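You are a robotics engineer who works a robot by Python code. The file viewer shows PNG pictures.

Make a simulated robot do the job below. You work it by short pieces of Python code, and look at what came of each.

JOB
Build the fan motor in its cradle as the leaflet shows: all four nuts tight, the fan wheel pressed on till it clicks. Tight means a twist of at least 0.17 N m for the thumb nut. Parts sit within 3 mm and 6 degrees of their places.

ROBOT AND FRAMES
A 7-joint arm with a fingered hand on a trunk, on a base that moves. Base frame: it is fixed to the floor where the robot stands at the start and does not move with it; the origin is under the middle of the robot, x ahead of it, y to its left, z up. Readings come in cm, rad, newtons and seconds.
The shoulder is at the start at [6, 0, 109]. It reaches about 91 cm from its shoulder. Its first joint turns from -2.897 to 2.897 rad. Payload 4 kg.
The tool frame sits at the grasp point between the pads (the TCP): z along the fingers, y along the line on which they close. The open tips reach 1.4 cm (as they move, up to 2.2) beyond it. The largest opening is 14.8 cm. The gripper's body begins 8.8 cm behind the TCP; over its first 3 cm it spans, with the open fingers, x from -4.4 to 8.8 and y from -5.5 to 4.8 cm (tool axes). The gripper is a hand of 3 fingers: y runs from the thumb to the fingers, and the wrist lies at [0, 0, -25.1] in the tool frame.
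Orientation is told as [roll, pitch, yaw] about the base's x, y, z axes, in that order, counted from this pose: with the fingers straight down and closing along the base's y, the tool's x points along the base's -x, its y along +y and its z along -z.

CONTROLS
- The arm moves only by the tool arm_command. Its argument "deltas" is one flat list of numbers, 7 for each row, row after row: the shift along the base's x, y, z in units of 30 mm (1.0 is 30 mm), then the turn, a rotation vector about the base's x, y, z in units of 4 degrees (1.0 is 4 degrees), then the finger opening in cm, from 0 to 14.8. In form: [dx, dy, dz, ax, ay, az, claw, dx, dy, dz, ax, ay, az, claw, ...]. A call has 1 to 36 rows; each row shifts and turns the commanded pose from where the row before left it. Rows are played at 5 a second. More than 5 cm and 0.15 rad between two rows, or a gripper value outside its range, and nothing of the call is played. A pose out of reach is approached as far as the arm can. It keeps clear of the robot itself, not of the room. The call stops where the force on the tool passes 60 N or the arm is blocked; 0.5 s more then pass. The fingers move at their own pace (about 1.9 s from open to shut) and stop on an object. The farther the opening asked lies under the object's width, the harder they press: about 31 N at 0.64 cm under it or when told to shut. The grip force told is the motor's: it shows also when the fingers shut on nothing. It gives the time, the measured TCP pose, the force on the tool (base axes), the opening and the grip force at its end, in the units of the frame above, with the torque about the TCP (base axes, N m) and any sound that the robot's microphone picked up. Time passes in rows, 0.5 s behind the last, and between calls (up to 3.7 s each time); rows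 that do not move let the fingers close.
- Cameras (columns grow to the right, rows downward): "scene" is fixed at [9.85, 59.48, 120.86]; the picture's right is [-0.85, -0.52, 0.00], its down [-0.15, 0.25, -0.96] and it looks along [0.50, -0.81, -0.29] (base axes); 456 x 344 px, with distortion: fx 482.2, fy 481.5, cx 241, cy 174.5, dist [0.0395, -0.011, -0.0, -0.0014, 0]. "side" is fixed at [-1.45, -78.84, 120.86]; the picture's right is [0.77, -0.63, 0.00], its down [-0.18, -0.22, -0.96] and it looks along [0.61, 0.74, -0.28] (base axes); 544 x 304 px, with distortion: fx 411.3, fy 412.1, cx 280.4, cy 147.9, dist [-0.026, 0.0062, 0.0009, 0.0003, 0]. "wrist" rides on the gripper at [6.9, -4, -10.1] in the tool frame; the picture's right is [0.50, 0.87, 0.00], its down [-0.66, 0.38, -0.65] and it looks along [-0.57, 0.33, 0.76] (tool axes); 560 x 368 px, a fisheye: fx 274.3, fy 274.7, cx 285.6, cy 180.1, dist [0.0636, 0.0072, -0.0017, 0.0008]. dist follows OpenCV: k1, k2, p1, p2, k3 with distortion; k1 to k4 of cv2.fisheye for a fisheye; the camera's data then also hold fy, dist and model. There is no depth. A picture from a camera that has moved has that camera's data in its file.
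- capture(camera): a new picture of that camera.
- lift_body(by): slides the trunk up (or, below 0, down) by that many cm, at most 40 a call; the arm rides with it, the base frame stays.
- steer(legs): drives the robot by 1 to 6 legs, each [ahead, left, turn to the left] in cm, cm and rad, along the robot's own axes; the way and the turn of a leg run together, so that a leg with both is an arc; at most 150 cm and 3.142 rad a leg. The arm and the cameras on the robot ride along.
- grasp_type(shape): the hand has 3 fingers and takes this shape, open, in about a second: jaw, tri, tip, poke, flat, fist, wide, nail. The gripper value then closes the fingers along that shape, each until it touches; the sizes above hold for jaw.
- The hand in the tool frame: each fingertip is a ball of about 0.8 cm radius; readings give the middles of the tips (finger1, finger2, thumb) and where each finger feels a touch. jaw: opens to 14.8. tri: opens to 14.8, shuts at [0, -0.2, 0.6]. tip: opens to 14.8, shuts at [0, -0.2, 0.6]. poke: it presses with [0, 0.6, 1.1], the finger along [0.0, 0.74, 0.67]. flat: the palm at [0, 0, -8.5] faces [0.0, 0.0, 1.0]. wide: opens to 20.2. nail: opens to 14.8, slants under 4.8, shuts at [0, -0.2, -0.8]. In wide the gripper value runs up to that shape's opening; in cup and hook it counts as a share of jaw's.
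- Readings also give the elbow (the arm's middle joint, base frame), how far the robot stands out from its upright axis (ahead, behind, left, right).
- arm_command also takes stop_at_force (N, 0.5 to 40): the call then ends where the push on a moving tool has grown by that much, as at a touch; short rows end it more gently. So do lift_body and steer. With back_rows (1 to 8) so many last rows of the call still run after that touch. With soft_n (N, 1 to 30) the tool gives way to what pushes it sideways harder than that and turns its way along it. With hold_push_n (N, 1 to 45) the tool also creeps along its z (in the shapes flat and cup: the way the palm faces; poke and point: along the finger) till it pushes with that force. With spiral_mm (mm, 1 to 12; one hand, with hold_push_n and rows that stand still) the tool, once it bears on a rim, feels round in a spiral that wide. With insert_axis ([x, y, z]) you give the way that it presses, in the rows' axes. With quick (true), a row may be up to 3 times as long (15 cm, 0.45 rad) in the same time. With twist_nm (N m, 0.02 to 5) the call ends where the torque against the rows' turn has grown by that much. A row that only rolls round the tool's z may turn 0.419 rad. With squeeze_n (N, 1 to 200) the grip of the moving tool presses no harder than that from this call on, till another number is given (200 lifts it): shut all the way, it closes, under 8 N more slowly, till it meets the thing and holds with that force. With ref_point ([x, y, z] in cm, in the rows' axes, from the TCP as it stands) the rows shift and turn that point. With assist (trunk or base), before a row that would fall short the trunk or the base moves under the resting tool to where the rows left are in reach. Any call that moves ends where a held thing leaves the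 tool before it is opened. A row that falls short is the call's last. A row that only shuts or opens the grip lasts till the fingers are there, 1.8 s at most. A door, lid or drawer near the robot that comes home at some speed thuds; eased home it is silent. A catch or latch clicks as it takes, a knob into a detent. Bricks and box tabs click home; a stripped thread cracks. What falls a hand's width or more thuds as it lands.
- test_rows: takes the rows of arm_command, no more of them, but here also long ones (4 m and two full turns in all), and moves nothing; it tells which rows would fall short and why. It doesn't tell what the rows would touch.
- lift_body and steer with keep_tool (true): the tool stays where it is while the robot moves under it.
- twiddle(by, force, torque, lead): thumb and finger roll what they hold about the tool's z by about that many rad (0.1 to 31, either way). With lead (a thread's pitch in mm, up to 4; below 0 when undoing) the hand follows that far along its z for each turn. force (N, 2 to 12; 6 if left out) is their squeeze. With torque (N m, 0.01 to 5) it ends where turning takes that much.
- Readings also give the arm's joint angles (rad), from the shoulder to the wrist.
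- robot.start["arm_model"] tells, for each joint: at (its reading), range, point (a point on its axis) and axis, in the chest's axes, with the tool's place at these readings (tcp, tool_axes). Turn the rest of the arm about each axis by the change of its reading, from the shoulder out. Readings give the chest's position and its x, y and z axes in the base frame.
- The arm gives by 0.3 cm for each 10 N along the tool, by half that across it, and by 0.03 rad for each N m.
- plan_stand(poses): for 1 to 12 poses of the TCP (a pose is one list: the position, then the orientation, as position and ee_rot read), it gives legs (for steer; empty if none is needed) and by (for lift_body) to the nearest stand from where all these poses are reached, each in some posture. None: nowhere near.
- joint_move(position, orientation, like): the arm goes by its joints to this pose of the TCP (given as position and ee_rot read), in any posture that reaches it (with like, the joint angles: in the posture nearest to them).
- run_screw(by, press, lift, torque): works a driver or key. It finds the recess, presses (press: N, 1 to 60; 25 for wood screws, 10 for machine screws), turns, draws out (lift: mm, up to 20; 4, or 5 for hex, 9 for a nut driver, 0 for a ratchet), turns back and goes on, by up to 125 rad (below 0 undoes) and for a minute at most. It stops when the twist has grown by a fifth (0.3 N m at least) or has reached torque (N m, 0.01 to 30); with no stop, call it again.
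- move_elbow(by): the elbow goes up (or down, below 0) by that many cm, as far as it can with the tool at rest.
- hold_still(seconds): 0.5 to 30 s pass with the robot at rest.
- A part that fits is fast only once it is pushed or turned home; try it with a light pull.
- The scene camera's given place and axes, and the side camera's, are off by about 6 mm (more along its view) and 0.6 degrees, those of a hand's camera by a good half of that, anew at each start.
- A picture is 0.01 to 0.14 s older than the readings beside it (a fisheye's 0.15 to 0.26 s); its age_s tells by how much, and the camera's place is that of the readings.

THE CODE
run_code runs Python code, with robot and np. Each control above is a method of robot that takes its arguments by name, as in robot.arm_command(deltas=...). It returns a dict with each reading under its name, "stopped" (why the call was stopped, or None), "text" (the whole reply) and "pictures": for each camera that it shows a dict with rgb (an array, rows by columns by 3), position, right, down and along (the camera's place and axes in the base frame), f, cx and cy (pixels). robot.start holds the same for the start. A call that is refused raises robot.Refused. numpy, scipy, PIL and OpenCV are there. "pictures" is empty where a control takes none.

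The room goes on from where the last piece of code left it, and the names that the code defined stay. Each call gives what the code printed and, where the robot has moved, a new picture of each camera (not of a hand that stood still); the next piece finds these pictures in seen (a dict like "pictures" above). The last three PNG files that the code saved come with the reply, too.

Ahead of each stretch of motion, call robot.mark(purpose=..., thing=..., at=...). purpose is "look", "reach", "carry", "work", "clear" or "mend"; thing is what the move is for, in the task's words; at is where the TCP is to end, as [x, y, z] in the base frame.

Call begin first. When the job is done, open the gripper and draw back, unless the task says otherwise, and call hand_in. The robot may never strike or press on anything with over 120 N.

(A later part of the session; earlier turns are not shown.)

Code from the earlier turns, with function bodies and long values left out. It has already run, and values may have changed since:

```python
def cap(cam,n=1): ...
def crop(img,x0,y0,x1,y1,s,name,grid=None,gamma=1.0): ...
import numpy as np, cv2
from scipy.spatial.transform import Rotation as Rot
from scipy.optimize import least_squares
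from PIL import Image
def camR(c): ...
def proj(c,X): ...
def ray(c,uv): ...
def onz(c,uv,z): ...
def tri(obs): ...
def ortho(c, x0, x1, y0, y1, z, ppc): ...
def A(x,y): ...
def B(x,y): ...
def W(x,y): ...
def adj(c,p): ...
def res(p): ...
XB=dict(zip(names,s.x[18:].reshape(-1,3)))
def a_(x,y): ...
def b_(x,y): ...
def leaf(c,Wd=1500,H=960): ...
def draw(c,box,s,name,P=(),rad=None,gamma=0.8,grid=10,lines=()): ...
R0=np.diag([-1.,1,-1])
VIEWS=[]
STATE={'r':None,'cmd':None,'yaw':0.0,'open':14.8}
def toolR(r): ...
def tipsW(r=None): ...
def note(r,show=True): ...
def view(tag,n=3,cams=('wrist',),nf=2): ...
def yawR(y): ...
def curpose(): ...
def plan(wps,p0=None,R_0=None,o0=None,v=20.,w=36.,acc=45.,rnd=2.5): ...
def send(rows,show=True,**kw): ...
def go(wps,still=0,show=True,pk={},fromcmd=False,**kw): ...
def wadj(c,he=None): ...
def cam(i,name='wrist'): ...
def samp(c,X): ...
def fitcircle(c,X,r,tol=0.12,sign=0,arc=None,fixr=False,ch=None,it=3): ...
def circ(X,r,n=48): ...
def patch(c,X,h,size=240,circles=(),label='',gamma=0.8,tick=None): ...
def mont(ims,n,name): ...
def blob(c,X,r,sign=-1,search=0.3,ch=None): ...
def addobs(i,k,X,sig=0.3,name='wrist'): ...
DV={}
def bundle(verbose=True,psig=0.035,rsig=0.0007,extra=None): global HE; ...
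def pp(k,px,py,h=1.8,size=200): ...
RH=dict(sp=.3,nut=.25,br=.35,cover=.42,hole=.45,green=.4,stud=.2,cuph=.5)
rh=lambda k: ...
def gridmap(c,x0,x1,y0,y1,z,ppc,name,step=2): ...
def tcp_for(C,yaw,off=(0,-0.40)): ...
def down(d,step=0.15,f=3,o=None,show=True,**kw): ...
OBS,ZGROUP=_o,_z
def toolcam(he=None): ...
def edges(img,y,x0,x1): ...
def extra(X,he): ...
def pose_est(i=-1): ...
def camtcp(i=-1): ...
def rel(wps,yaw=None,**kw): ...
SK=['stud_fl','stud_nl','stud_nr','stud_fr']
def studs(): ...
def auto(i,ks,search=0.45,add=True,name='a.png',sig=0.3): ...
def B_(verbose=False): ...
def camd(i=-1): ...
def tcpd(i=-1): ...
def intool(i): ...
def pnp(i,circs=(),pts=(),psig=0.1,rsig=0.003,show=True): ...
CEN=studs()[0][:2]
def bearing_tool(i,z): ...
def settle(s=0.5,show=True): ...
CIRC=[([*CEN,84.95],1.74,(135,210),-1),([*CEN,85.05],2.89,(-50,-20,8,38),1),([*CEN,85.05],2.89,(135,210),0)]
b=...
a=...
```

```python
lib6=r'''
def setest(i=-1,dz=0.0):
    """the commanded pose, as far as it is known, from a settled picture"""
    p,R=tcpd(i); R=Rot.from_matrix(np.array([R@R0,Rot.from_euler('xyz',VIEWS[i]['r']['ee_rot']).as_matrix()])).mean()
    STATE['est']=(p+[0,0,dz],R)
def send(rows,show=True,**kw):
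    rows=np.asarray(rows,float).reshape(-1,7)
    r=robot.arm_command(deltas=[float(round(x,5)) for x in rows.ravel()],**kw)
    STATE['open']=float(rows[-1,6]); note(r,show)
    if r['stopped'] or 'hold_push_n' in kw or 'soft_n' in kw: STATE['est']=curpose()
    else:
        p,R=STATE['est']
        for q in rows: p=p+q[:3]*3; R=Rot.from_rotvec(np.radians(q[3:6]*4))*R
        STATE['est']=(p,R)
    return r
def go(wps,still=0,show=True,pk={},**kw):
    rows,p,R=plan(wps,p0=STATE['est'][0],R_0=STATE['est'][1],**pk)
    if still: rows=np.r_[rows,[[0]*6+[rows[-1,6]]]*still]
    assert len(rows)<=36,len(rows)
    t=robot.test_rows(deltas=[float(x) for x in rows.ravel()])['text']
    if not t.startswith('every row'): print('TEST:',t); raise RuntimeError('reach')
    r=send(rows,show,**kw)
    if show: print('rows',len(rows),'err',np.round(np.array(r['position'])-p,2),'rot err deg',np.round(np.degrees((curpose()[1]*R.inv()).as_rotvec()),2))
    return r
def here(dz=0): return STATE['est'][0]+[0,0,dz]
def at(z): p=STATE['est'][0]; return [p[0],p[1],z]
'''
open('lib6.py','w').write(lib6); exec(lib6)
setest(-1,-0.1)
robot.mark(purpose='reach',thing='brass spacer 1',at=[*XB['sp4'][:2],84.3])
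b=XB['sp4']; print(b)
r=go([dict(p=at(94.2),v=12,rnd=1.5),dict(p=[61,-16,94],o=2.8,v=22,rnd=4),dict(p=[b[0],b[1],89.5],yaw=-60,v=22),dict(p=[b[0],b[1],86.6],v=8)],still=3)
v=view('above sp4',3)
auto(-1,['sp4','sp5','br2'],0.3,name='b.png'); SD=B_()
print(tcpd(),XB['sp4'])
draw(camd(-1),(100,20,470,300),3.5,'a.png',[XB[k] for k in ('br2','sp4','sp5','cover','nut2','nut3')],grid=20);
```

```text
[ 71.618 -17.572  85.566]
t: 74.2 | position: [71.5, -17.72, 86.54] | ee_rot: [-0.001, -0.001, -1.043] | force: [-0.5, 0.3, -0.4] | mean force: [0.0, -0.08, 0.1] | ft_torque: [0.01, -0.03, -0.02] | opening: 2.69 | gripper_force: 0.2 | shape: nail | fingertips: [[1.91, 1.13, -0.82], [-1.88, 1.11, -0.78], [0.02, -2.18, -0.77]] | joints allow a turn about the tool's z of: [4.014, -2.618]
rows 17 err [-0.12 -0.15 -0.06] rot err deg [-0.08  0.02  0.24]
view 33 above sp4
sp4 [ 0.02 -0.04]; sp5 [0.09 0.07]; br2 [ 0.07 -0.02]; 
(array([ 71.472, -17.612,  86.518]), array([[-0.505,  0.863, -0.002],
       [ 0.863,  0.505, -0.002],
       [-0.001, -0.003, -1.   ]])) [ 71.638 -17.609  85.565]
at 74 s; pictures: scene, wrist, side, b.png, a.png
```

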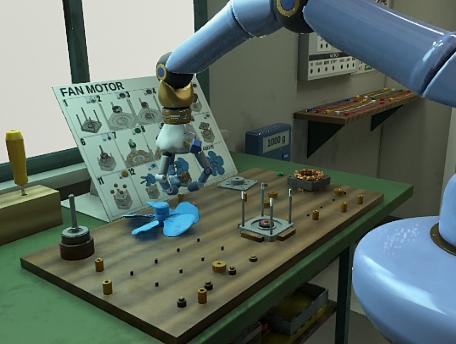

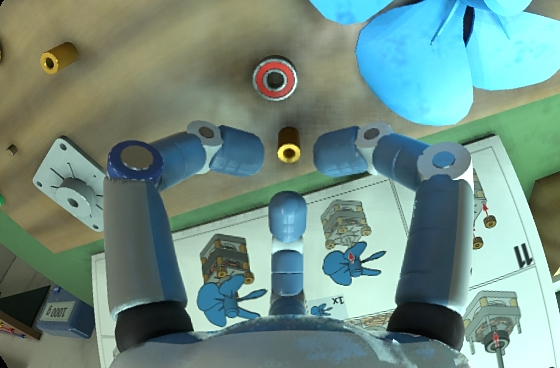

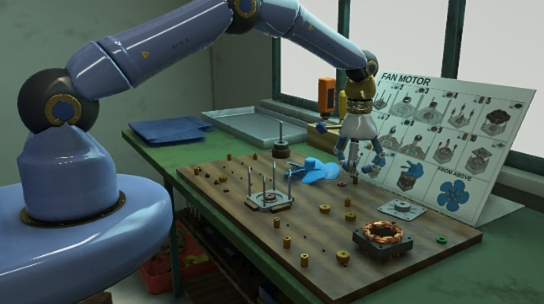

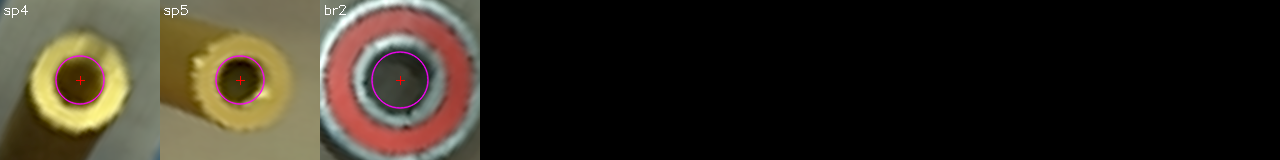

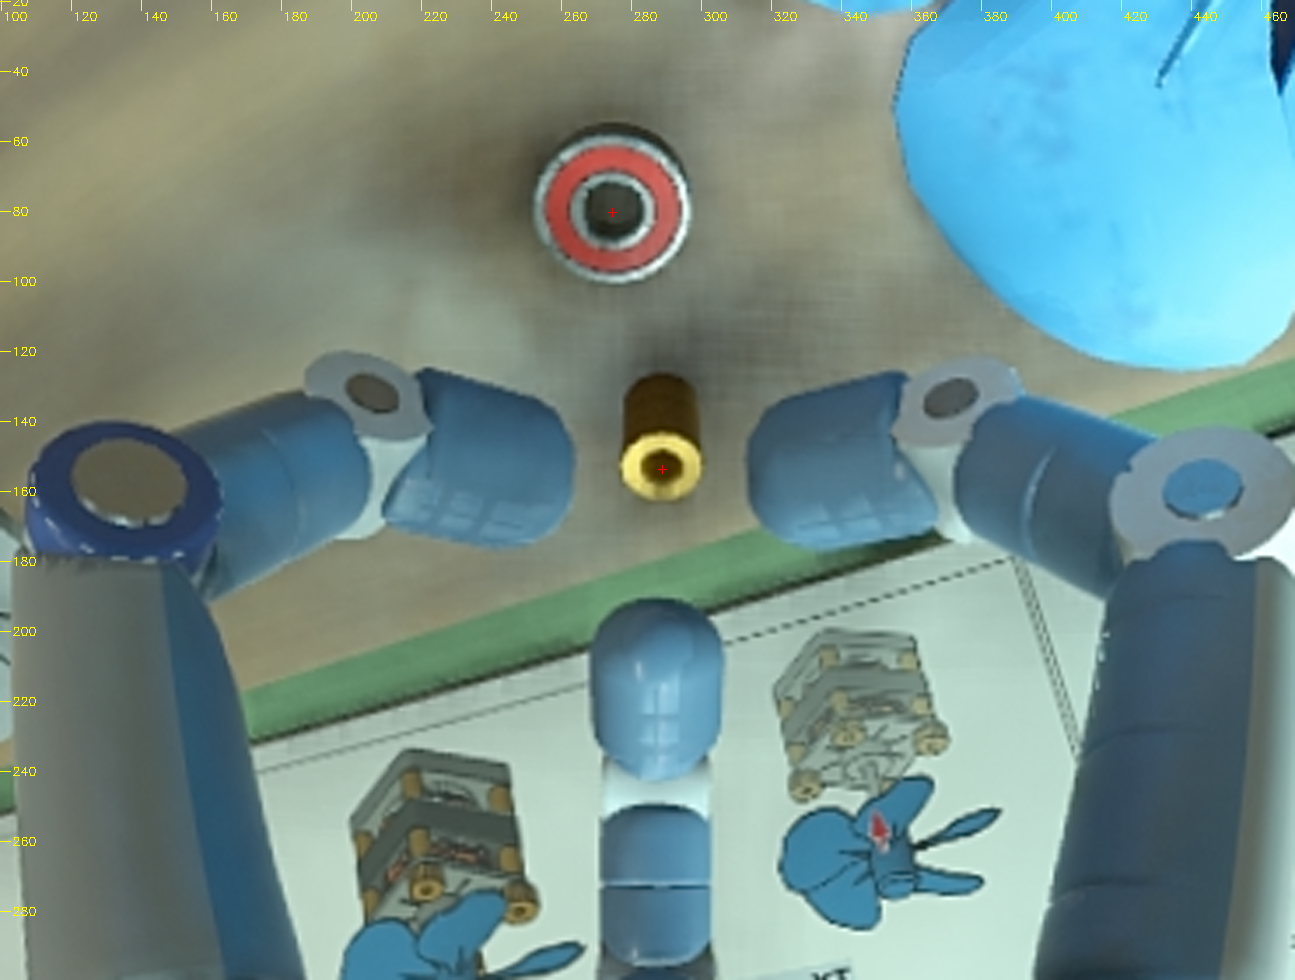

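```python
GC=np.array([-0.08,0.02,0])
def over(X,yaw,off=None):
    off=GC if off is None else off
    return np.array(X[:2])-(yawR(yaw).as_matrix()@R0@np.array([off[0],off[1],0]))[:2]
setest()
xy=over(XB['sp4'],-60)
r=go([dict(p=[*xy,85.8],yaw=-60,v=4),dict(p=[*xy,84.3],v=4)],still=1)
v=view('sp4 down',2)
r=send([[0,0,0,0,0,0,0]]*3,squeeze_n=7.5); settle()
v=view('sp4 shut',3)
a=draw(intool(-2),(245,130,330,210),8,None,gamma=0.7,lines=[circ(GC+[0,0,-1.28],.62),circ(GC+[0,0,.5],.62)])
b=draw(intool(-1),(245,130,330,210),8,None,gamma=0.7,lines=[circ(GC+[0,0,-1.28],.62),circ(GC+[0,0,.5],.62)])
mont([a,b],2,'a.png')
```

```text
t: 75.3 | position: [71.82, -17.55, 84.3] | ee_rot: [-0.004, -0.002, -1.05] | force: [0.2, -0.3, -0.7] | ft_torque: [0.01, 0.0, -0.01] | opening: 2.69 | gripper_force: 0.0 | shape: nail | fingertips: [[1.91, 1.13, -0.82], [-1.88, 1.11, -0.78], [0.02, -2.18, -0.77]] | joints allow a turn about the tool's z of: [4.014, -2.618]
rows 5 err [0.24 0.   0.  ] rot err deg [-0.21  0.14 -0.16]
view 34 sp4 down
t: 76.8 | position: [71.82, -17.55, 84.32] | ee_rot: [-0.002, -0.002, -1.05] | force: [-0.8, -0.3, -0.6] | mean force: [-0.04, -0.13, 0.18] | ft_torque: [-0.01, 0.01, -0.01] | opening: 0.94 | gripper_force: 7.5 | shape: nail | fingertips: [[0.98, 0.6, -0.91], [-1.03, 0.58, -0.93], [-0.04, -1.13, -0.92]] | touch: [[0.57, 0.32, -0.88], [-0.54, 0.23, -0.93], [-0.07, -0.61, -0.94]] | joints allow a turn about the tool's z of: [4.014, -2.618]
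t: 77.3 | position: [71.82, -17.55, 84.32] | ee_rot: [-0.002, -0.002, -1.05] | force: [0.4, 0.0, -0.4] | mean force: [0.57, 0.79, 0.15] | ft_torque: [-0.02, -0.01, 0.0] | opening: 0.94 | gripper_force: 7.3 | shape: nail | fingertips: [[0.98, 0.6, -0.91], [-1.03, 0.58, -0.93], [-0.04, -1.13, -0.92]] | touch: [[0.5, 0.27, -0.96], [-0.56, 0.2, -0.94], [-0.1, -0.67, -0.84]]
view 35 sp4 shut
at 77 s; pictures: scene, wrist, side, a.png
```

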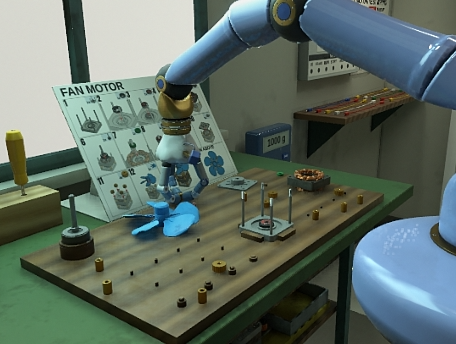

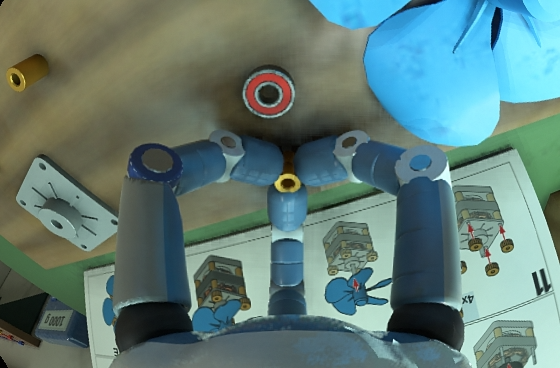

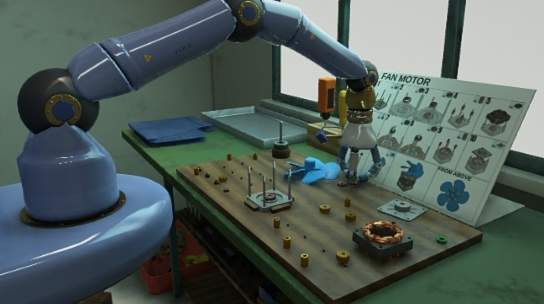

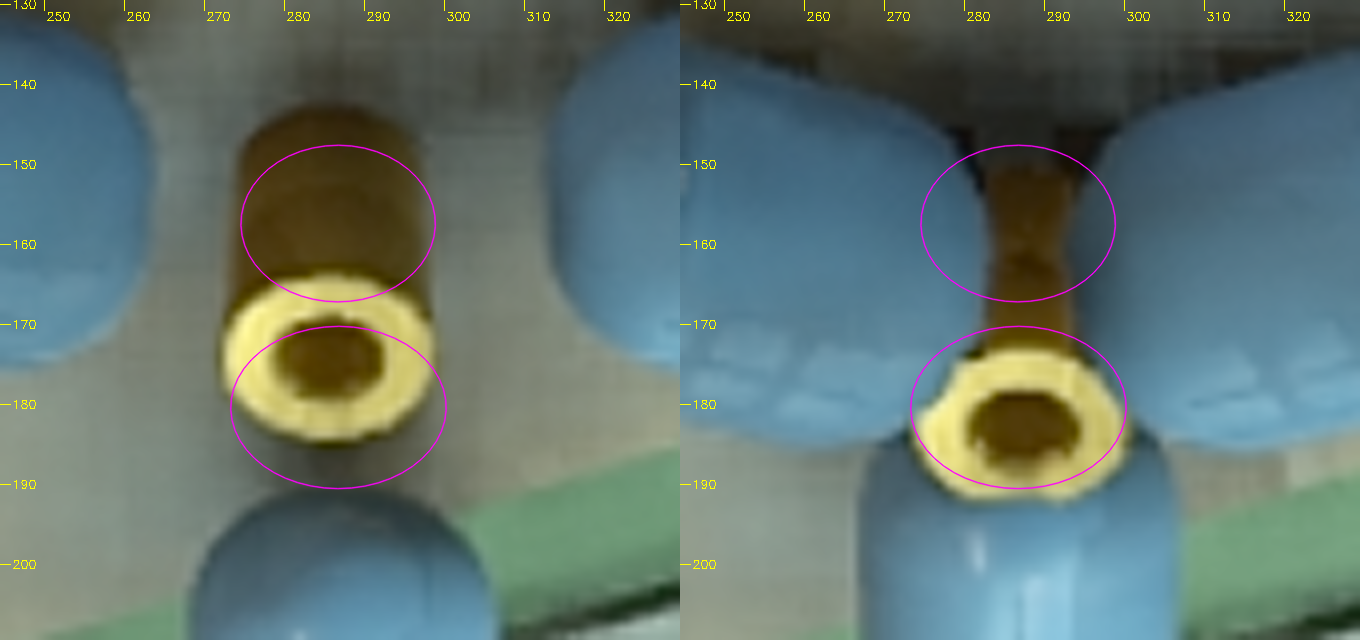

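```python
RH['br']=0.42
pnp(33,[],['br2','sp5','sp4']);pnp(34,[],['br2','sp5','sp4']);pnp(35,[],['br2','sp5'])
print(STATE['est'][0],[VIEWS[i]['r']['joint angles'] for i in (33,34,35)])
def spacer_tool(i,z,show=True):
    t=intool(i); X=blob(t,GC+[-.05,.03,z],.3,-1,0.4); X,rr,e=fitcircle(t,X,.31,.08,1); 
    X2,r2,e2=fitcircle(t,X,.61,.08,-1,arc=(-50,-10,60,100,200,240)); 
    if show: print('spacer hole',X,round(rr,3),'outer',X2,round(r2,3))
    return (X+X2)/2
for z in (-1.2,-1.3,-1.4,-1.5): spacer_tool(35,z)
for i in (33,34):
    c=camd(i); X=blob(c,XB['sp4'],.3,-1,.3); print(i,fitcircle(c,X,.31,.08,1),fitcircle(c,X,.61,.08,-1,arc=np.array((-50,-10,60,100,200,240))*-1+120))
```

```text
pnp 33 [-0.022  0.035  0.062 -0.001  0.001  0.001] rms 0.36 tcp [ 71.479 -17.604  86.523] tilt [-0.003 -0.002]
pnp 34 [ 0.04   0.103  0.201  0.    -0.001  0.   ] rms 0.38 tcp [ 71.747 -17.611  84.521] tilt [-0.003 -0.002]
pnp 35 [ 0.024  0.083 -0.06   0.001 -0.     0.   ] rms 0.06 tcp [ 71.735 -17.621  84.279] tilt [-0.003 -0.002]
[ 71.581 -17.55   84.3  ] [[0.11, 1.012, -0.068, 1.051, 0.061, 1.08, -0.703], [0.11, 1.058, -0.066, 1.035, 0.065, 1.052, -0.695], [0.11, 1.056, -0.066, 1.037, 0.065, 1.051, -0.695]]
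spacer hole [-0.281  0.165 -1.2  ] 0.342 outer [-0.272  0.155 -1.2  ] 0.613
spacer hole [-0.203  0.118 -1.3  ] 0.338 outer [-0.194  0.109 -1.3  ] 0.607
spacer hole [-0.126  0.073 -1.4  ] 0.334 outer [-0.118  0.065 -1.4  ] 0.6
spacer hole [-0.049  0.028 -1.5  ] 0.331 outer [-0.039  0.018 -1.5  ] 0.593
33 (array([ 71.614, -17.597,  85.565]), np.float64(0.3289681307926091), 0.008514686447106457) (array([ 71.617, -17.605,  85.565]), np.float64(0.5903139310191888), 0.00789137213457114)
34 (array([ 71.626, -17.633,  85.565]), np.float64(0.33447450074348983), 0.006012455193679989) (array([ 71.622, -17.628,  85.565]), np.float64(0.5976764594640648), 0.006716259633739008)
at 77 s; pictures: none, as the robot has not moved
```

```python
GC=np.array([-0.09,0.05,0]); RH['sp']=0.33
setest(35)
robot.mark(purpose='carry',thing='brass spacer 1',at=[*XB['stud_fl'][:2],85.6])
xy=over(XB['stud_fl'],-51)
r=go([dict(p=at(89.5),v=12),dict(p=[60,-13.5,95.3],v=22,rnd=4),dict(p=[*xy,95.2],yaw=-51,v=22,rnd=1.2),dict(p=[*xy,93.5],v=6)],still=3)
v=view('sp over fl',4,('wrist','scene','side'),2)
draw(cam(-1),(100,0,470,260),3.5,'a.png',[XB[k] for k in SK+['sp5','nut1','br2','sp6']],grid=20);
spacer_tool(-1,-1.44)
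```

```text
t: 80.4 | position: [51.93, -10.59, 93.58] | ee_rot: [0.0, -0.001, -0.892] | force: [0.3, 0.2, -0.1] | mean force: [0.08, -0.1, -0.41] | ft_torque: [0.0, -0.02, -0.02] | opening: 0.91 | gripper_force: 7.8 | shape: nail | fingertips: [[0.98, 0.6, -0.91], [-1.03, 0.58, -0.93], [-0.04, -1.13, -0.92]] | touch: [[0.45, 0.23, -0.93], [-0.61, 0.2, -0.95], [-0.14, -0.56, -0.87]] | joints allow a turn about the tool's z of: [4.712, -3.142]
rows 15 err [0.08 0.07 0.08] rot err deg [-0.04 -0.04 -0.11]
view 36 sp over fl
spacer hole [-0.112  0.062 -1.44 ] 0.332 outer [-0.101  0.054 -1.44 ] 0.601
at 80 s; pictures: scene, wrist, side, a.png
```

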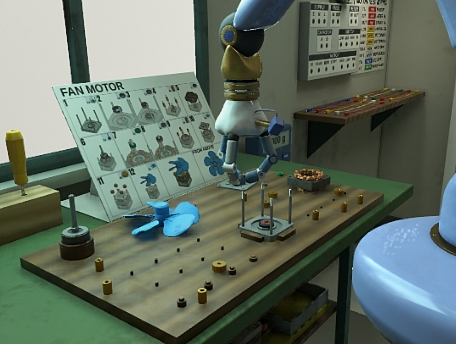

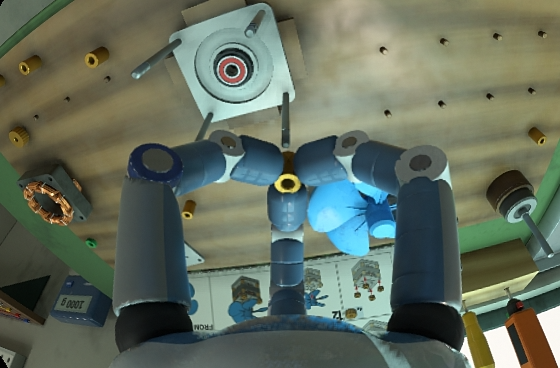

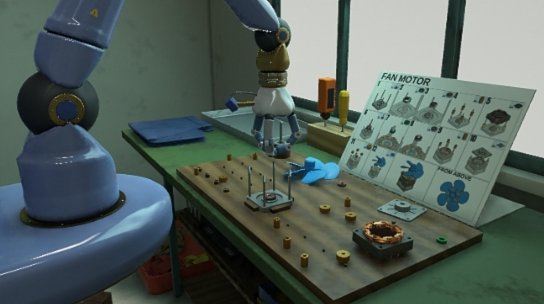

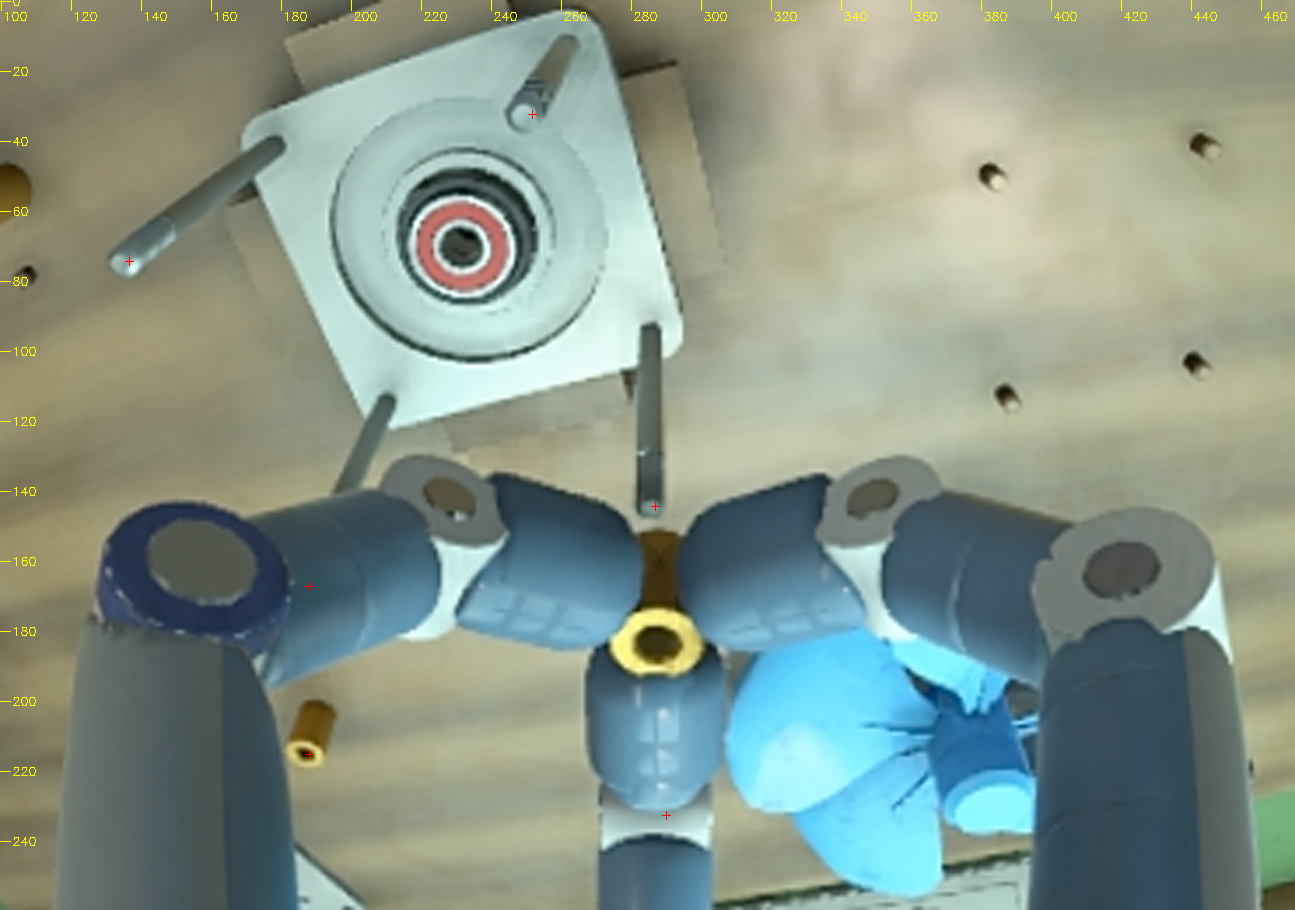

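```python
lib7=r'''
def edge_search(c,P,Q,w=3.0,sign=0,ch=None):
    """P: points on a curve, Q: the same points a little outward. Finds the picture's edge along the outward way."""
    u=proj(c,P); n=proj(c,Q)-u; n/=np.linalg.norm(n,axis=1)[:,None]+1e-12
    t=np.linspace(-w,w,int(w*8)+1); U=(u[:,None]+n[:,None]*t[None,:,None]).astype(np.float32)
    H,W=c['rgb'].shape[:2]; ok=(U[...,0].min(1)>2)&(U[...,0].max(1)<W-3)&(U[...,1].min(1)>2)&(U[...,1].max(1)<H-3)
    I=cv2.remap(np.asarray(c['rgb'],np.float32),U[...,0],U[...,1],cv2.INTER_CUBIC)
    D=np.gradient(I,axis=1)*4
    G=np.linalg.norm(D,axis=2)/1.73 if sign==0 else sign*(D.mean(2) if ch is None else D@np.array(ch))
    G[:,:1]=0;G[:,-1:]=0; j=G.argmax(1); g=G.max(1)
    Wt=np.clip(G-0.6*g[:,None],0,None)*(np.abs(np.arange(len(t))-j[:,None])<=5); e=(Wt*t).sum(1)/(Wt.sum(1)+1e-9)
    blue=((I[...,2]-I[...,0])>0.22*I[...,2]+6).mean(1)>0.25
    return u+n*e[:,None],n,g,ok,blue
def sil(c,xy,r,z0,z1,n=14):
    d=np.asarray(xy)[:2]-np.asarray(c['position'])[:2]; L=np.linalg.norm(d); d/=L; s=r/L; k=np.sqrt(1-s*s); out=[];N=[]
    for sg in(1,-1):
        nn=np.array([-d[1],d[0]])*sg*k-d*s
        out.append(np.c_[np.tile(np.asarray(xy)[:2]+nn*r,(n,1)),np.linspace(z0,z1,n)]); N.append(np.tile([*nn,0],(n,1)))
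    return np.concatenate(out),np.concatenate(N)
def arcpts(C_,r,arc=(0,355),step=8):
    a=np.radians(np.concatenate([np.linspace(p,q,max(int(abs(q-p)/step)+1,3)) for p,q in np.reshape(arc,(-1,2))])); N=np.c_[np.cos(a),np.sin(a),0*a]
    return np.asarray(C_,float)+N*r,N
def collect(c,curves,w,gmin=8):
    """curves: functions (camera,params)->(points,normals), sign, options"""
    out=[]
    for fn,par,sg,opt in curves:
        P,N=fn(c,par)
        uv,n,g,ok,blue=edge_search(c,P,P+N*0.02,w,sg,opt.get('ch'))
        # true picture normal of the curve
        u=proj(c,P); T=opt['T'](P,N) if 'T' in opt else np.cross(N,[0,0,1.]); tt=proj(c,P+T*0.02)-u; tt/=np.linalg.norm(tt,axis=1)[:,None]; nn=np.c_[-tt[:,1],tt[:,0]]
        m=ok&(g>opt.get('gmin',gmin))&(opt.get('blueok',False)|~blue)
        out.append((fn,uv,nn,m,opt.get('sig',0.5)))
    return out
VERT={'T':lambda P,N:np.tile([0,0,1.],(len(P),1))}
def eres(c,E,par):
    return np.concatenate([(((proj(c,fn(c,par)[0])-uv)*nn).sum(1)/sg)[m] for fn,uv,nn,m,sg in E]+[np.zeros(0)])
def studxy(q,j): a=np.radians(q[2]+90*j); return np.array([q[0]+q[3]*np.cos(a),q[1]+q[3]*np.sin(a)])
def studcurves(z0=85.4,z1=91.3,which=range(4)):
    return [((lambda c,q,j=j:sil(c,studxy(q,j),q[4],z0,z1)),None,0,dict(VERT,sig=0.7)) for j in which]
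def showE(c,E,par,box,s,name):
    a=draw(c,box,s,None,grid=20); x0,y0=max(box[0],0),max(box[1],0)
    for fn,uv,nn,m,sg in E:
        u=proj(c,fn(c,par)[0]); e=np.abs(((u-uv)*nn).sum(1))
        for p,q,k,ee in zip(u,uv,m,e):
            if np.isfinite(p).all() and np.abs(p).max()<2000: cv2.circle(a,tuple(np.round(((p-[x0,y0]+.5)*s-.5)*16).astype(int)),20,((0,255,0) if ee<0.7 else (255,0,0)) if k else (120,120,120),-1,cv2.LINE_AA,4)
    if name: Image.fromarray(a).save(name)
    return a
'''
open('lib7.py','w').write(lib7); exec(lib7)
C,ang,rad=studs(); SQ=np.array([C[0],C[1],ang,rad,0.22])
vs=[17,25,36,18,20,26,31]
auto(36,['sp5','sp6','sp7'],0.3,name='b.png'); SD=B_()
for it,w in enumerate((3,2,1.5)):
    EE={i:collect(camd(i),[(f,SQ,s_,o) for f,_,s_,o in studcurves()],w) for i in vs}
    def f(p):
        r=[(p[:2]-C[:2])/0.02]
        for k,i in enumerate(vs):
            dv=p[5+6*k:11+6*k]; c=adj(cam(i),dv); r+=[eres(c,EE[i],p[:5]),dv[:3]/.1,dv[3:]/.003]
            r+=[(proj(c,XB[kk])-uv)/max(sg,0.5 if kk.startswith('stud') else 0) for (ii,n,kk),(uv,sg) in OBS.items() if ii==i and n=='wrist']
        return np.concatenate(r)
    s_=least_squares(f,np.r_[SQ,np.concatenate([DV[i] for i in vs])],loss='cauchy',x_scale='jac')
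    SQ=s_.x[:5]
    for k,i in enumerate(vs): DV[i]=s_.x[5+6*k:11+6*k]
    print(SQ)
for j,k in enumerate(SK): print(k,studxy(SQ,j),XB[k])
for i in vs: print(i,DV[i],tcpd(i)[0])
showE(camd(36),EE[36],SQ,(110,0,330,200),6,'a.png');
```

```text
sp5 [-0.05 -0.11]; sp6 [-0.08 -0.13]; sp7 [-0.11 -0.14]; 
[ 48.526 -13.457  38.779   4.398   0.245]
[ 48.527 -13.458  38.782   4.397   0.245]
[ 48.527 -13.457  38.779   4.398   0.246]
stud_fl [ 51.955 -10.703] [ 51.926 -10.704  91.792]
stud_nl [ 45.772 -10.029] [ 45.752 -10.025  91.79 ]
stud_nr [ 45.099 -16.212] [ 45.084 -16.194  91.787]
stud_fr [ 51.281 -16.886] [ 51.268 -16.875  91.793]
17 [ 0.023  0.075 -0.002  0.006  0.002 -0.006] [ 48.62  -13.264  93.743]
25 [ 0.008 -0.097 -0.004 -0.    -0.001  0.001] [ 48.392 -13.323  93.506]
36 [ 0.031  0.059  0.02   0.002 -0.001  0.001] [ 51.855 -10.54   93.659]
18 [-0.073  0.018  0.061  0.002  0.    -0.   ] [ 48.455 -13.569  86.305]
20 [ 0.012 -0.028  0.     0.    -0.002 -0.   ] [ 48.48  -13.401  85.519]
26 [ 0.025  0.078 -0.     0.002 -0.001 -0.   ] [ 48.5   -13.396  86.099]
31 [-0.045  0.077 -0.     0.002 -0.     0.001] [ 48.461 -13.355  85.868]
at 80 s; pictures: b.png, a.png
```

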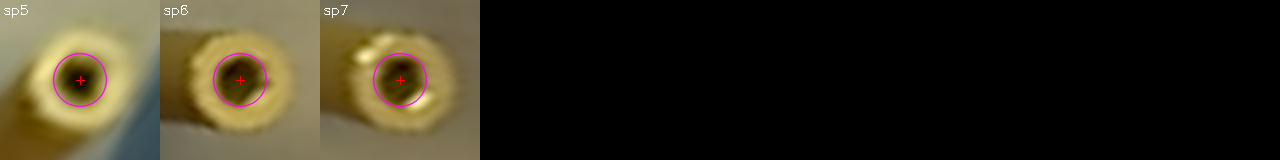

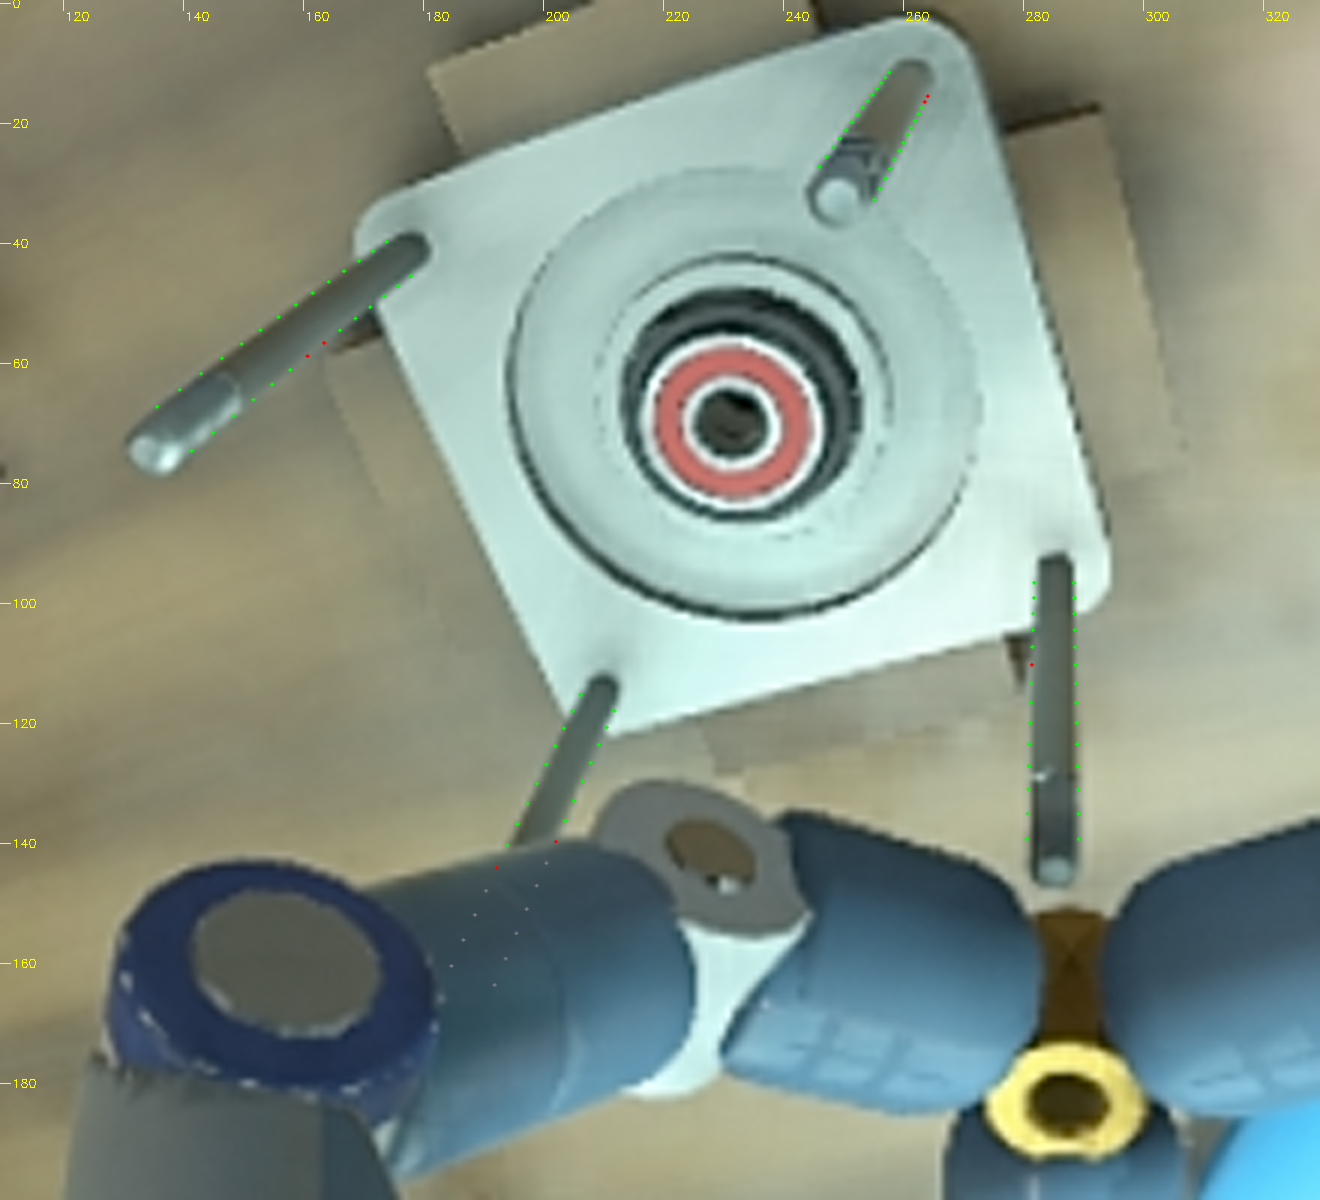

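```python
STUD={k:studxy(SQ,j) for j,k in enumerate(['fl','nl','nr','fr'])}; CEN=SQ[:2].copy()
def locate(i=-1,pts=(),z0=85.4,z1=91.3,curves=(),name=None,box=(90,0,480,330),which=range(4),w0=4,show=True):
    i=i%len(VIEWS); DV[i]=np.zeros(6); c0=cam(i)
    cv=[(f,SQ,s_,o) for f,_,s_,o in studcurves(z0,z1,which)]+[(f,SQ,s_,o) for f,_,s_,o in curves]
    for it,w in enumerate((w0,2.5,1.5,1.5)):
        c=camd(i); E=collect(c,cv,w); Bp=[]
        for k in pts:
            try:
                X=blob(c,XB[k],rh(k),1 if k.startswith('stud') else -1,(0.4,0.25,0.15,0.15)[it])
                if np.isfinite(X).all(): Bp.append((proj(c,X),XB[k]))
            except Exception: pass
        def f(p):
            c=adj(c0,p); return np.concatenate([eres(c,E,SQ),p[:3]/.1,p[3:]/.003]+[(proj(c,X)-uv)/0.35 for uv,X in Bp])
        s=least_squares(f,DV[i],loss='cauchy',x_scale='jac'); DV[i]=s.x
    e=eres(camd(i),E,SQ)
    if show: print('locate',i,np.round(s.x,3),'n',len(e),'med',np.round(np.median(np.abs(e)),2) if len(e) else None,[np.round(proj(camd(i),X)-uv,1) for uv,X in Bp],'tcp',np.round(tcpd(i)[0],3),'tilt',np.round(tcpd(i)[1][:2,2],4))
    if name: showE(camd(i),E,SQ,box,3,name)
p,R=tcpd(36); Xs=spacer_tool(36,-1.44); Xs[2]=0.35
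d=STUD['fl']-(p+R@Xs)[:2]; print(d)
rows=[[d[0]/3,d[1]/3,-.35/3,0,0,0,0],[0,0,-.45/3,0,0,0,0],[0,0,-.3/3,0,0,0,0]]+[[0,0,-.2/3,0,0,0,0]]*4+[[0,0,-.35/3,0,0,0,0],[0,0,-.35/3,0,0,0,0]]+[[0,0,0,0,0,0,0]]*2
r=send(rows,stop_at_force=2.5)
v=view('sp on fl tip',3)
locate(-1,['sp5','sp6','sp7'],name='b.png'); p,R=tcpd(); Xs=spacer_tool(-1,-1.44); print(STUD['fl']-(p+R@Xs)[:2])
draw(camd(-1),(245,110,330,210),8,'a.png',gamma=0.7);
```

```text
spacer hole [-0.092  0.051 -1.44 ] 0.332 outer [-0.082  0.043 -1.44 ] 0.6
[ 0.008 -0.125]
t: 82.8 | position: [51.96, -10.69, 91.09] | ee_rot: [0.0, -0.001, -0.892] | force: [0.5, -0.4, -0.2] | mean force: [0.02, 0.03, -0.22] | ft_torque: [0.01, -0.01, 0.0] | opening: 0.92 | gripper_force: 7.1 | shape: nail | fingertips: [[0.98, 0.6, -0.91], [-1.03, 0.58, -0.93], [-0.04, -1.13, -0.92]] | touch: [[0.56, 0.36, -0.93], [-0.63, 0.18, -0.94], [-0.18, -0.62, -0.96]] | joints allow a turn about the tool's z of: [4.712, -3.142]
view 37 sp on fl tip
locate 37 [ 0.023  0.018  0.152  0.008 -0.     0.001] n 87 med 0.29 [array([ 0.4, -0.1]), array([-0.2,  0.2]), array([0.9, 1.1])] tcp [ 51.852 -10.662  91.135] tilt [0.    0.007]
spacer hole [-0.101  0.049 -1.44 ] 0.329 outer [-0.099  0.049 -1.44 ] 0.598
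[0.002 0.016]
at 83 s; pictures: scene, wrist, side, b.png, a.png
```

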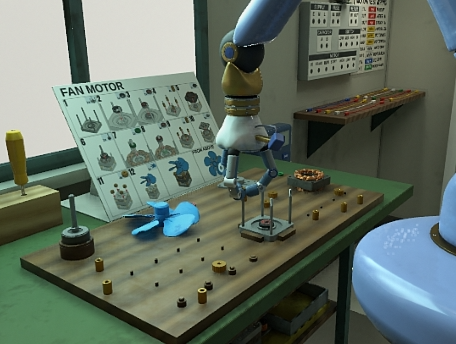

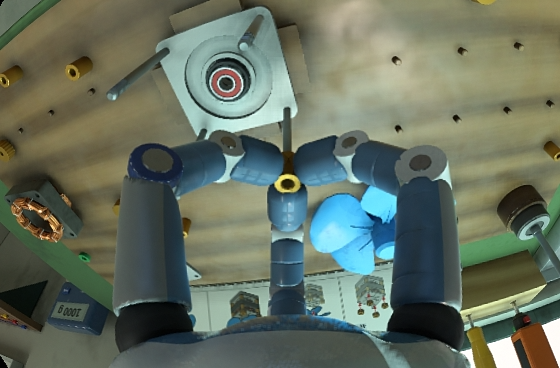

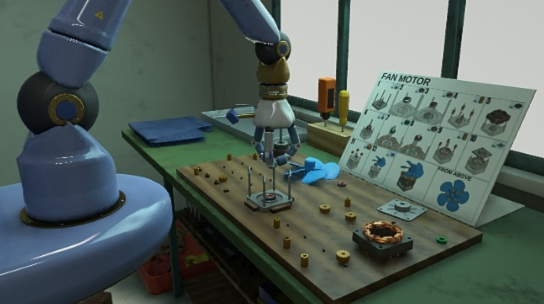

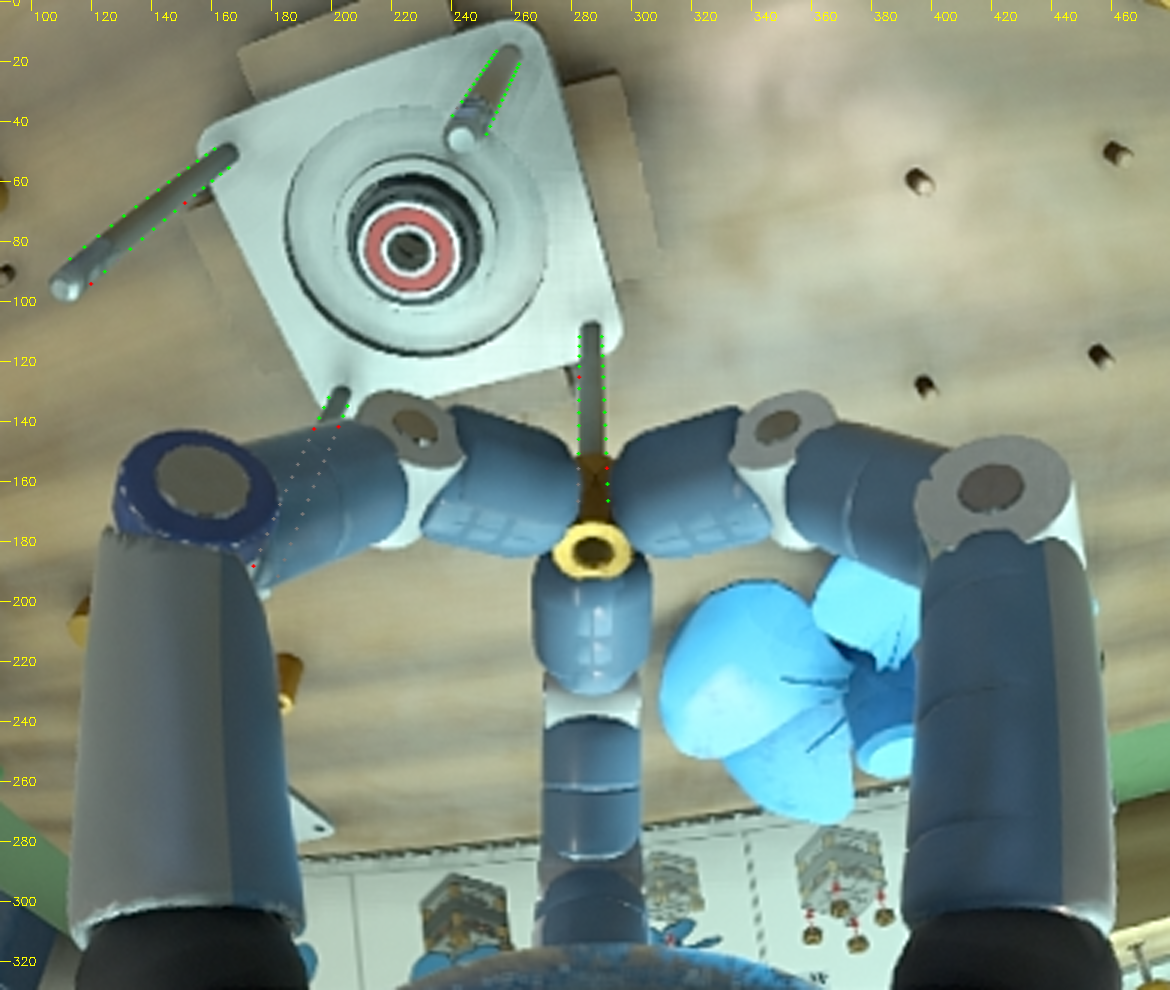

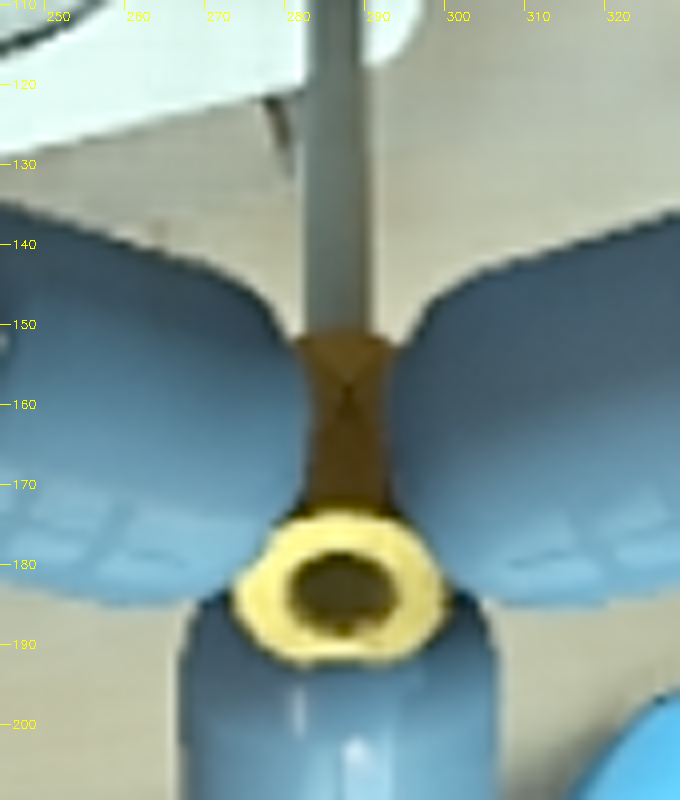

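```python
r=send([[0,0,-.5/3,0,0,0,0]]*10+[[0,0,-.3/3,0,0,0,0]]+[[0,0,-.15/3,0,0,0,0]]*5,stop_at_force=2.5)
v=view('sp fl seated',2)
draw(cam(-1),(180,60,400,260),4,'a.png',gamma=0.7);
```

```text
t: 86.3 | position: [51.94, -10.74, 85.48] | ee_rot: [0.0, -0.001, -0.892] | force: [0.5, -0.3, 0.4] | ft_torque: [-0.01, 0.0, -0.06] | opening: 0.94 | gripper_force: 7.4 | shape: nail | fingertips: [[0.98, 0.6, -0.91], [-1.0, 0.46, -0.93], [-0.04, -1.13, -0.92]] | touch: [[0.51, 0.3, -0.89], [-0.5, 0.2, -0.78], [0.01, -0.52, -0.9]] | joints allow a turn about the tool's z of: [4.712, -3.142] | stopped in row 15: the force on the tool changed by as much as was asked; the commanded pose now lies on the row's line, as far along as the tool got
view 38 sp fl seated
at 86 s; pictures: scene, wrist, side, a.png
```

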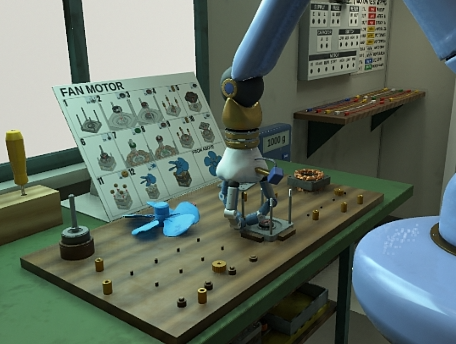

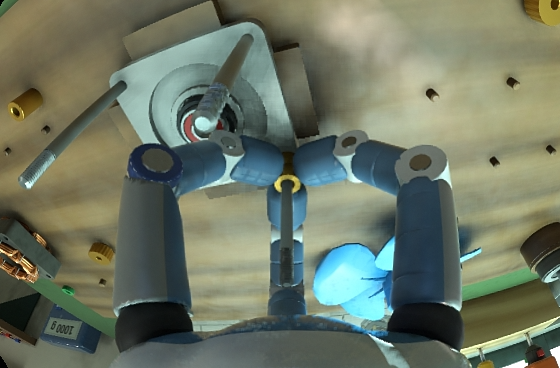

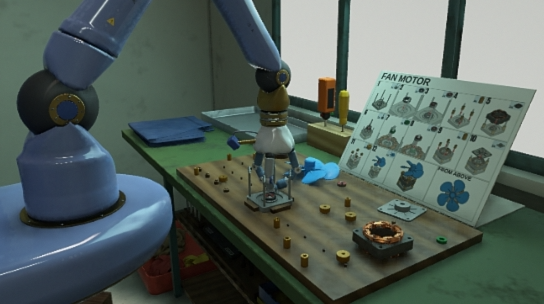

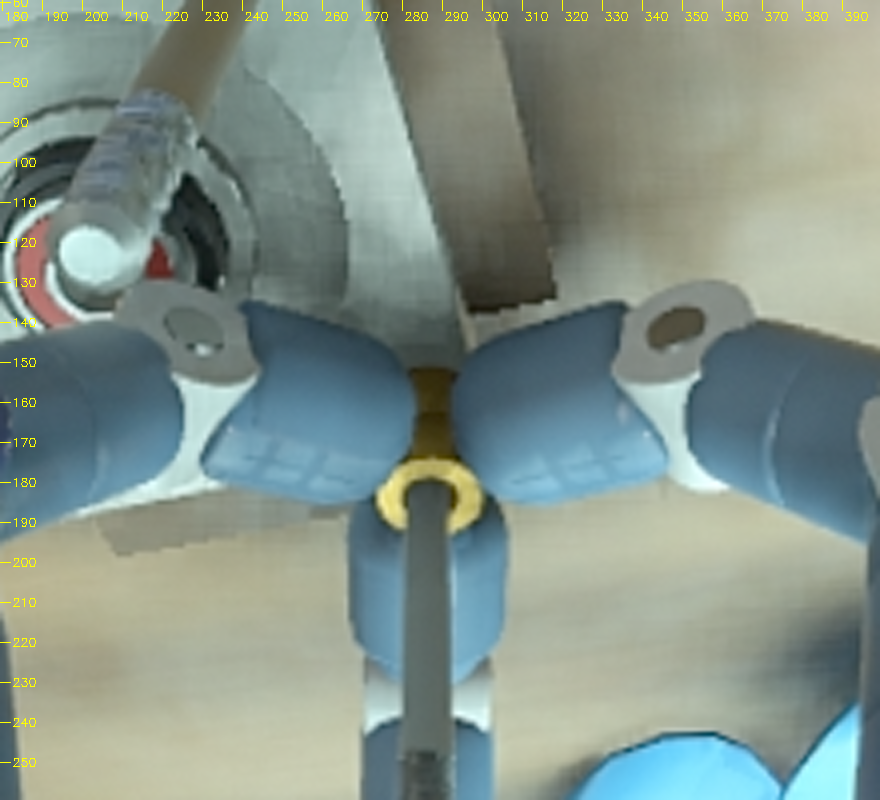

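```python
def release_to(k,yaw,thing,o=2.8,zup=93.6,via=None,zh=86.6,pts=()):
    b=XB[k]
    robot.mark(purpose='clear',thing=STATE.get('thing','part'),at=at(zup))
    send([[0,0,0,0,0,0,o],[0,0,0.15/3,0,0,0,o]],False)
    robot.mark(purpose='reach',thing=thing,at=[b[0],b[1],84.3]); STATE['thing']=thing
    p=here(); xy=over(b,yaw); dd=xy-p[:2]; L=np.linalg.norm(dd)
    via=via if via is not None else [*(p[:2]+dd*min(0.8,max(0.5,10/L))),zup]
    go([dict(p=at(zup+0.6),v=13,rnd=1.5),dict(p=via,v=22,rnd=3),dict(p=[*xy,89.8],yaw=yaw,v=22,rnd=2),dict(p=[*xy,zh],v=8)],still=3)
    view('above '+k,3); auto(-1,[k]+list(pts),0.35,name='b.png'); B_keep()
    print('tcp',tcpd()[0],'part',XB[k],'off',over(XB[k],yaw)-tcpd()[0][:2])
def B_keep():
    old=dict(DV); B_(); 
def grab(k,yaw,z=84.3,sq=7.5):
    setest(); xy=over(XB[k],yaw)
    go([dict(p=[*xy,z+1.5],yaw=yaw,v=4),dict(p=[*xy,z],v=4)],still=1,show=False)
    r=send([[0,0,0,0,0,0,0]]*3,squeeze_n=sq)
    view(k+' shut',3); return r
def check_sp(r):
    ok=0.7<r['opening']<1.3 and all(t is not None and not isinstance(t,str) for t in r['touch']); print('held',ok); return ok
def carry_sp(stud,yaw,zseat,zh=93.3,pts=(),via=None):
    robot.mark(purpose='carry',thing=STATE['thing'],at=[*STUD[stud],zseat])
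    xy=over(STUD[stud],yaw); p=here(); dd=p[:2]-xy; L=np.linalg.norm(dd)
    via=via if via is not None else [*(xy+dd*min(0.75,9/L)),95.2]
    go([dict(p=at(89.5),v=12),dict(p=via,v=22,rnd=4),dict(p=[*xy,95],yaw=yaw,v=22,rnd=1.2),dict(p=[*xy,zh],v=6)],still=3)
    view('sp over '+stud,3)
print(STATE['r']['touch'])
STATE['thing']='brass spacer 1'
release_to('sp5',-21,'brass spacer 2',pts=['nut2','nut3'])
draw(camd(-1),(100,20,470,300),3,'a.png',[XB[k] for k in ('sp5','nut2','nut3')],grid=20);
```

```text
[[0.51, 0.3, -0.89], [-0.5, 0.2, -0.78], [0.01, -0.52, -0.9]]
t: 91.6 | position: [60.16, -25.28, 86.56] | ee_rot: [0.001, 0.003, -0.363] | force: [-0.4, 1.0, -0.7] | mean force: [0.19, -0.19, 0.23] | ft_torque: [-0.01, 0.0, 0.01] | opening: 2.72 | gripper_force: 0.2 | shape: nail | fingertips: [[1.89, 1.1, -0.79], [-1.95, 1.15, -0.8], [0.01, -2.24, -0.8]] | joints allow a turn about the tool's z of: [5.236, -2.094]
rows 18 err [-0.1   0.01 -0.04] rot err deg [0.11 0.14 0.2 ]
view 39 above sp5
sp5 [ 0.04 -0.  ]; nut2 [0.07 0.04]; nut3 [0.04 0.03]; 
tcp [ 60.216 -25.325  86.444] part [ 60.362 -25.279  85.566] off [0.044 0.032]
at 92 s; pictures: scene, wrist, side, b.png, a.png
```

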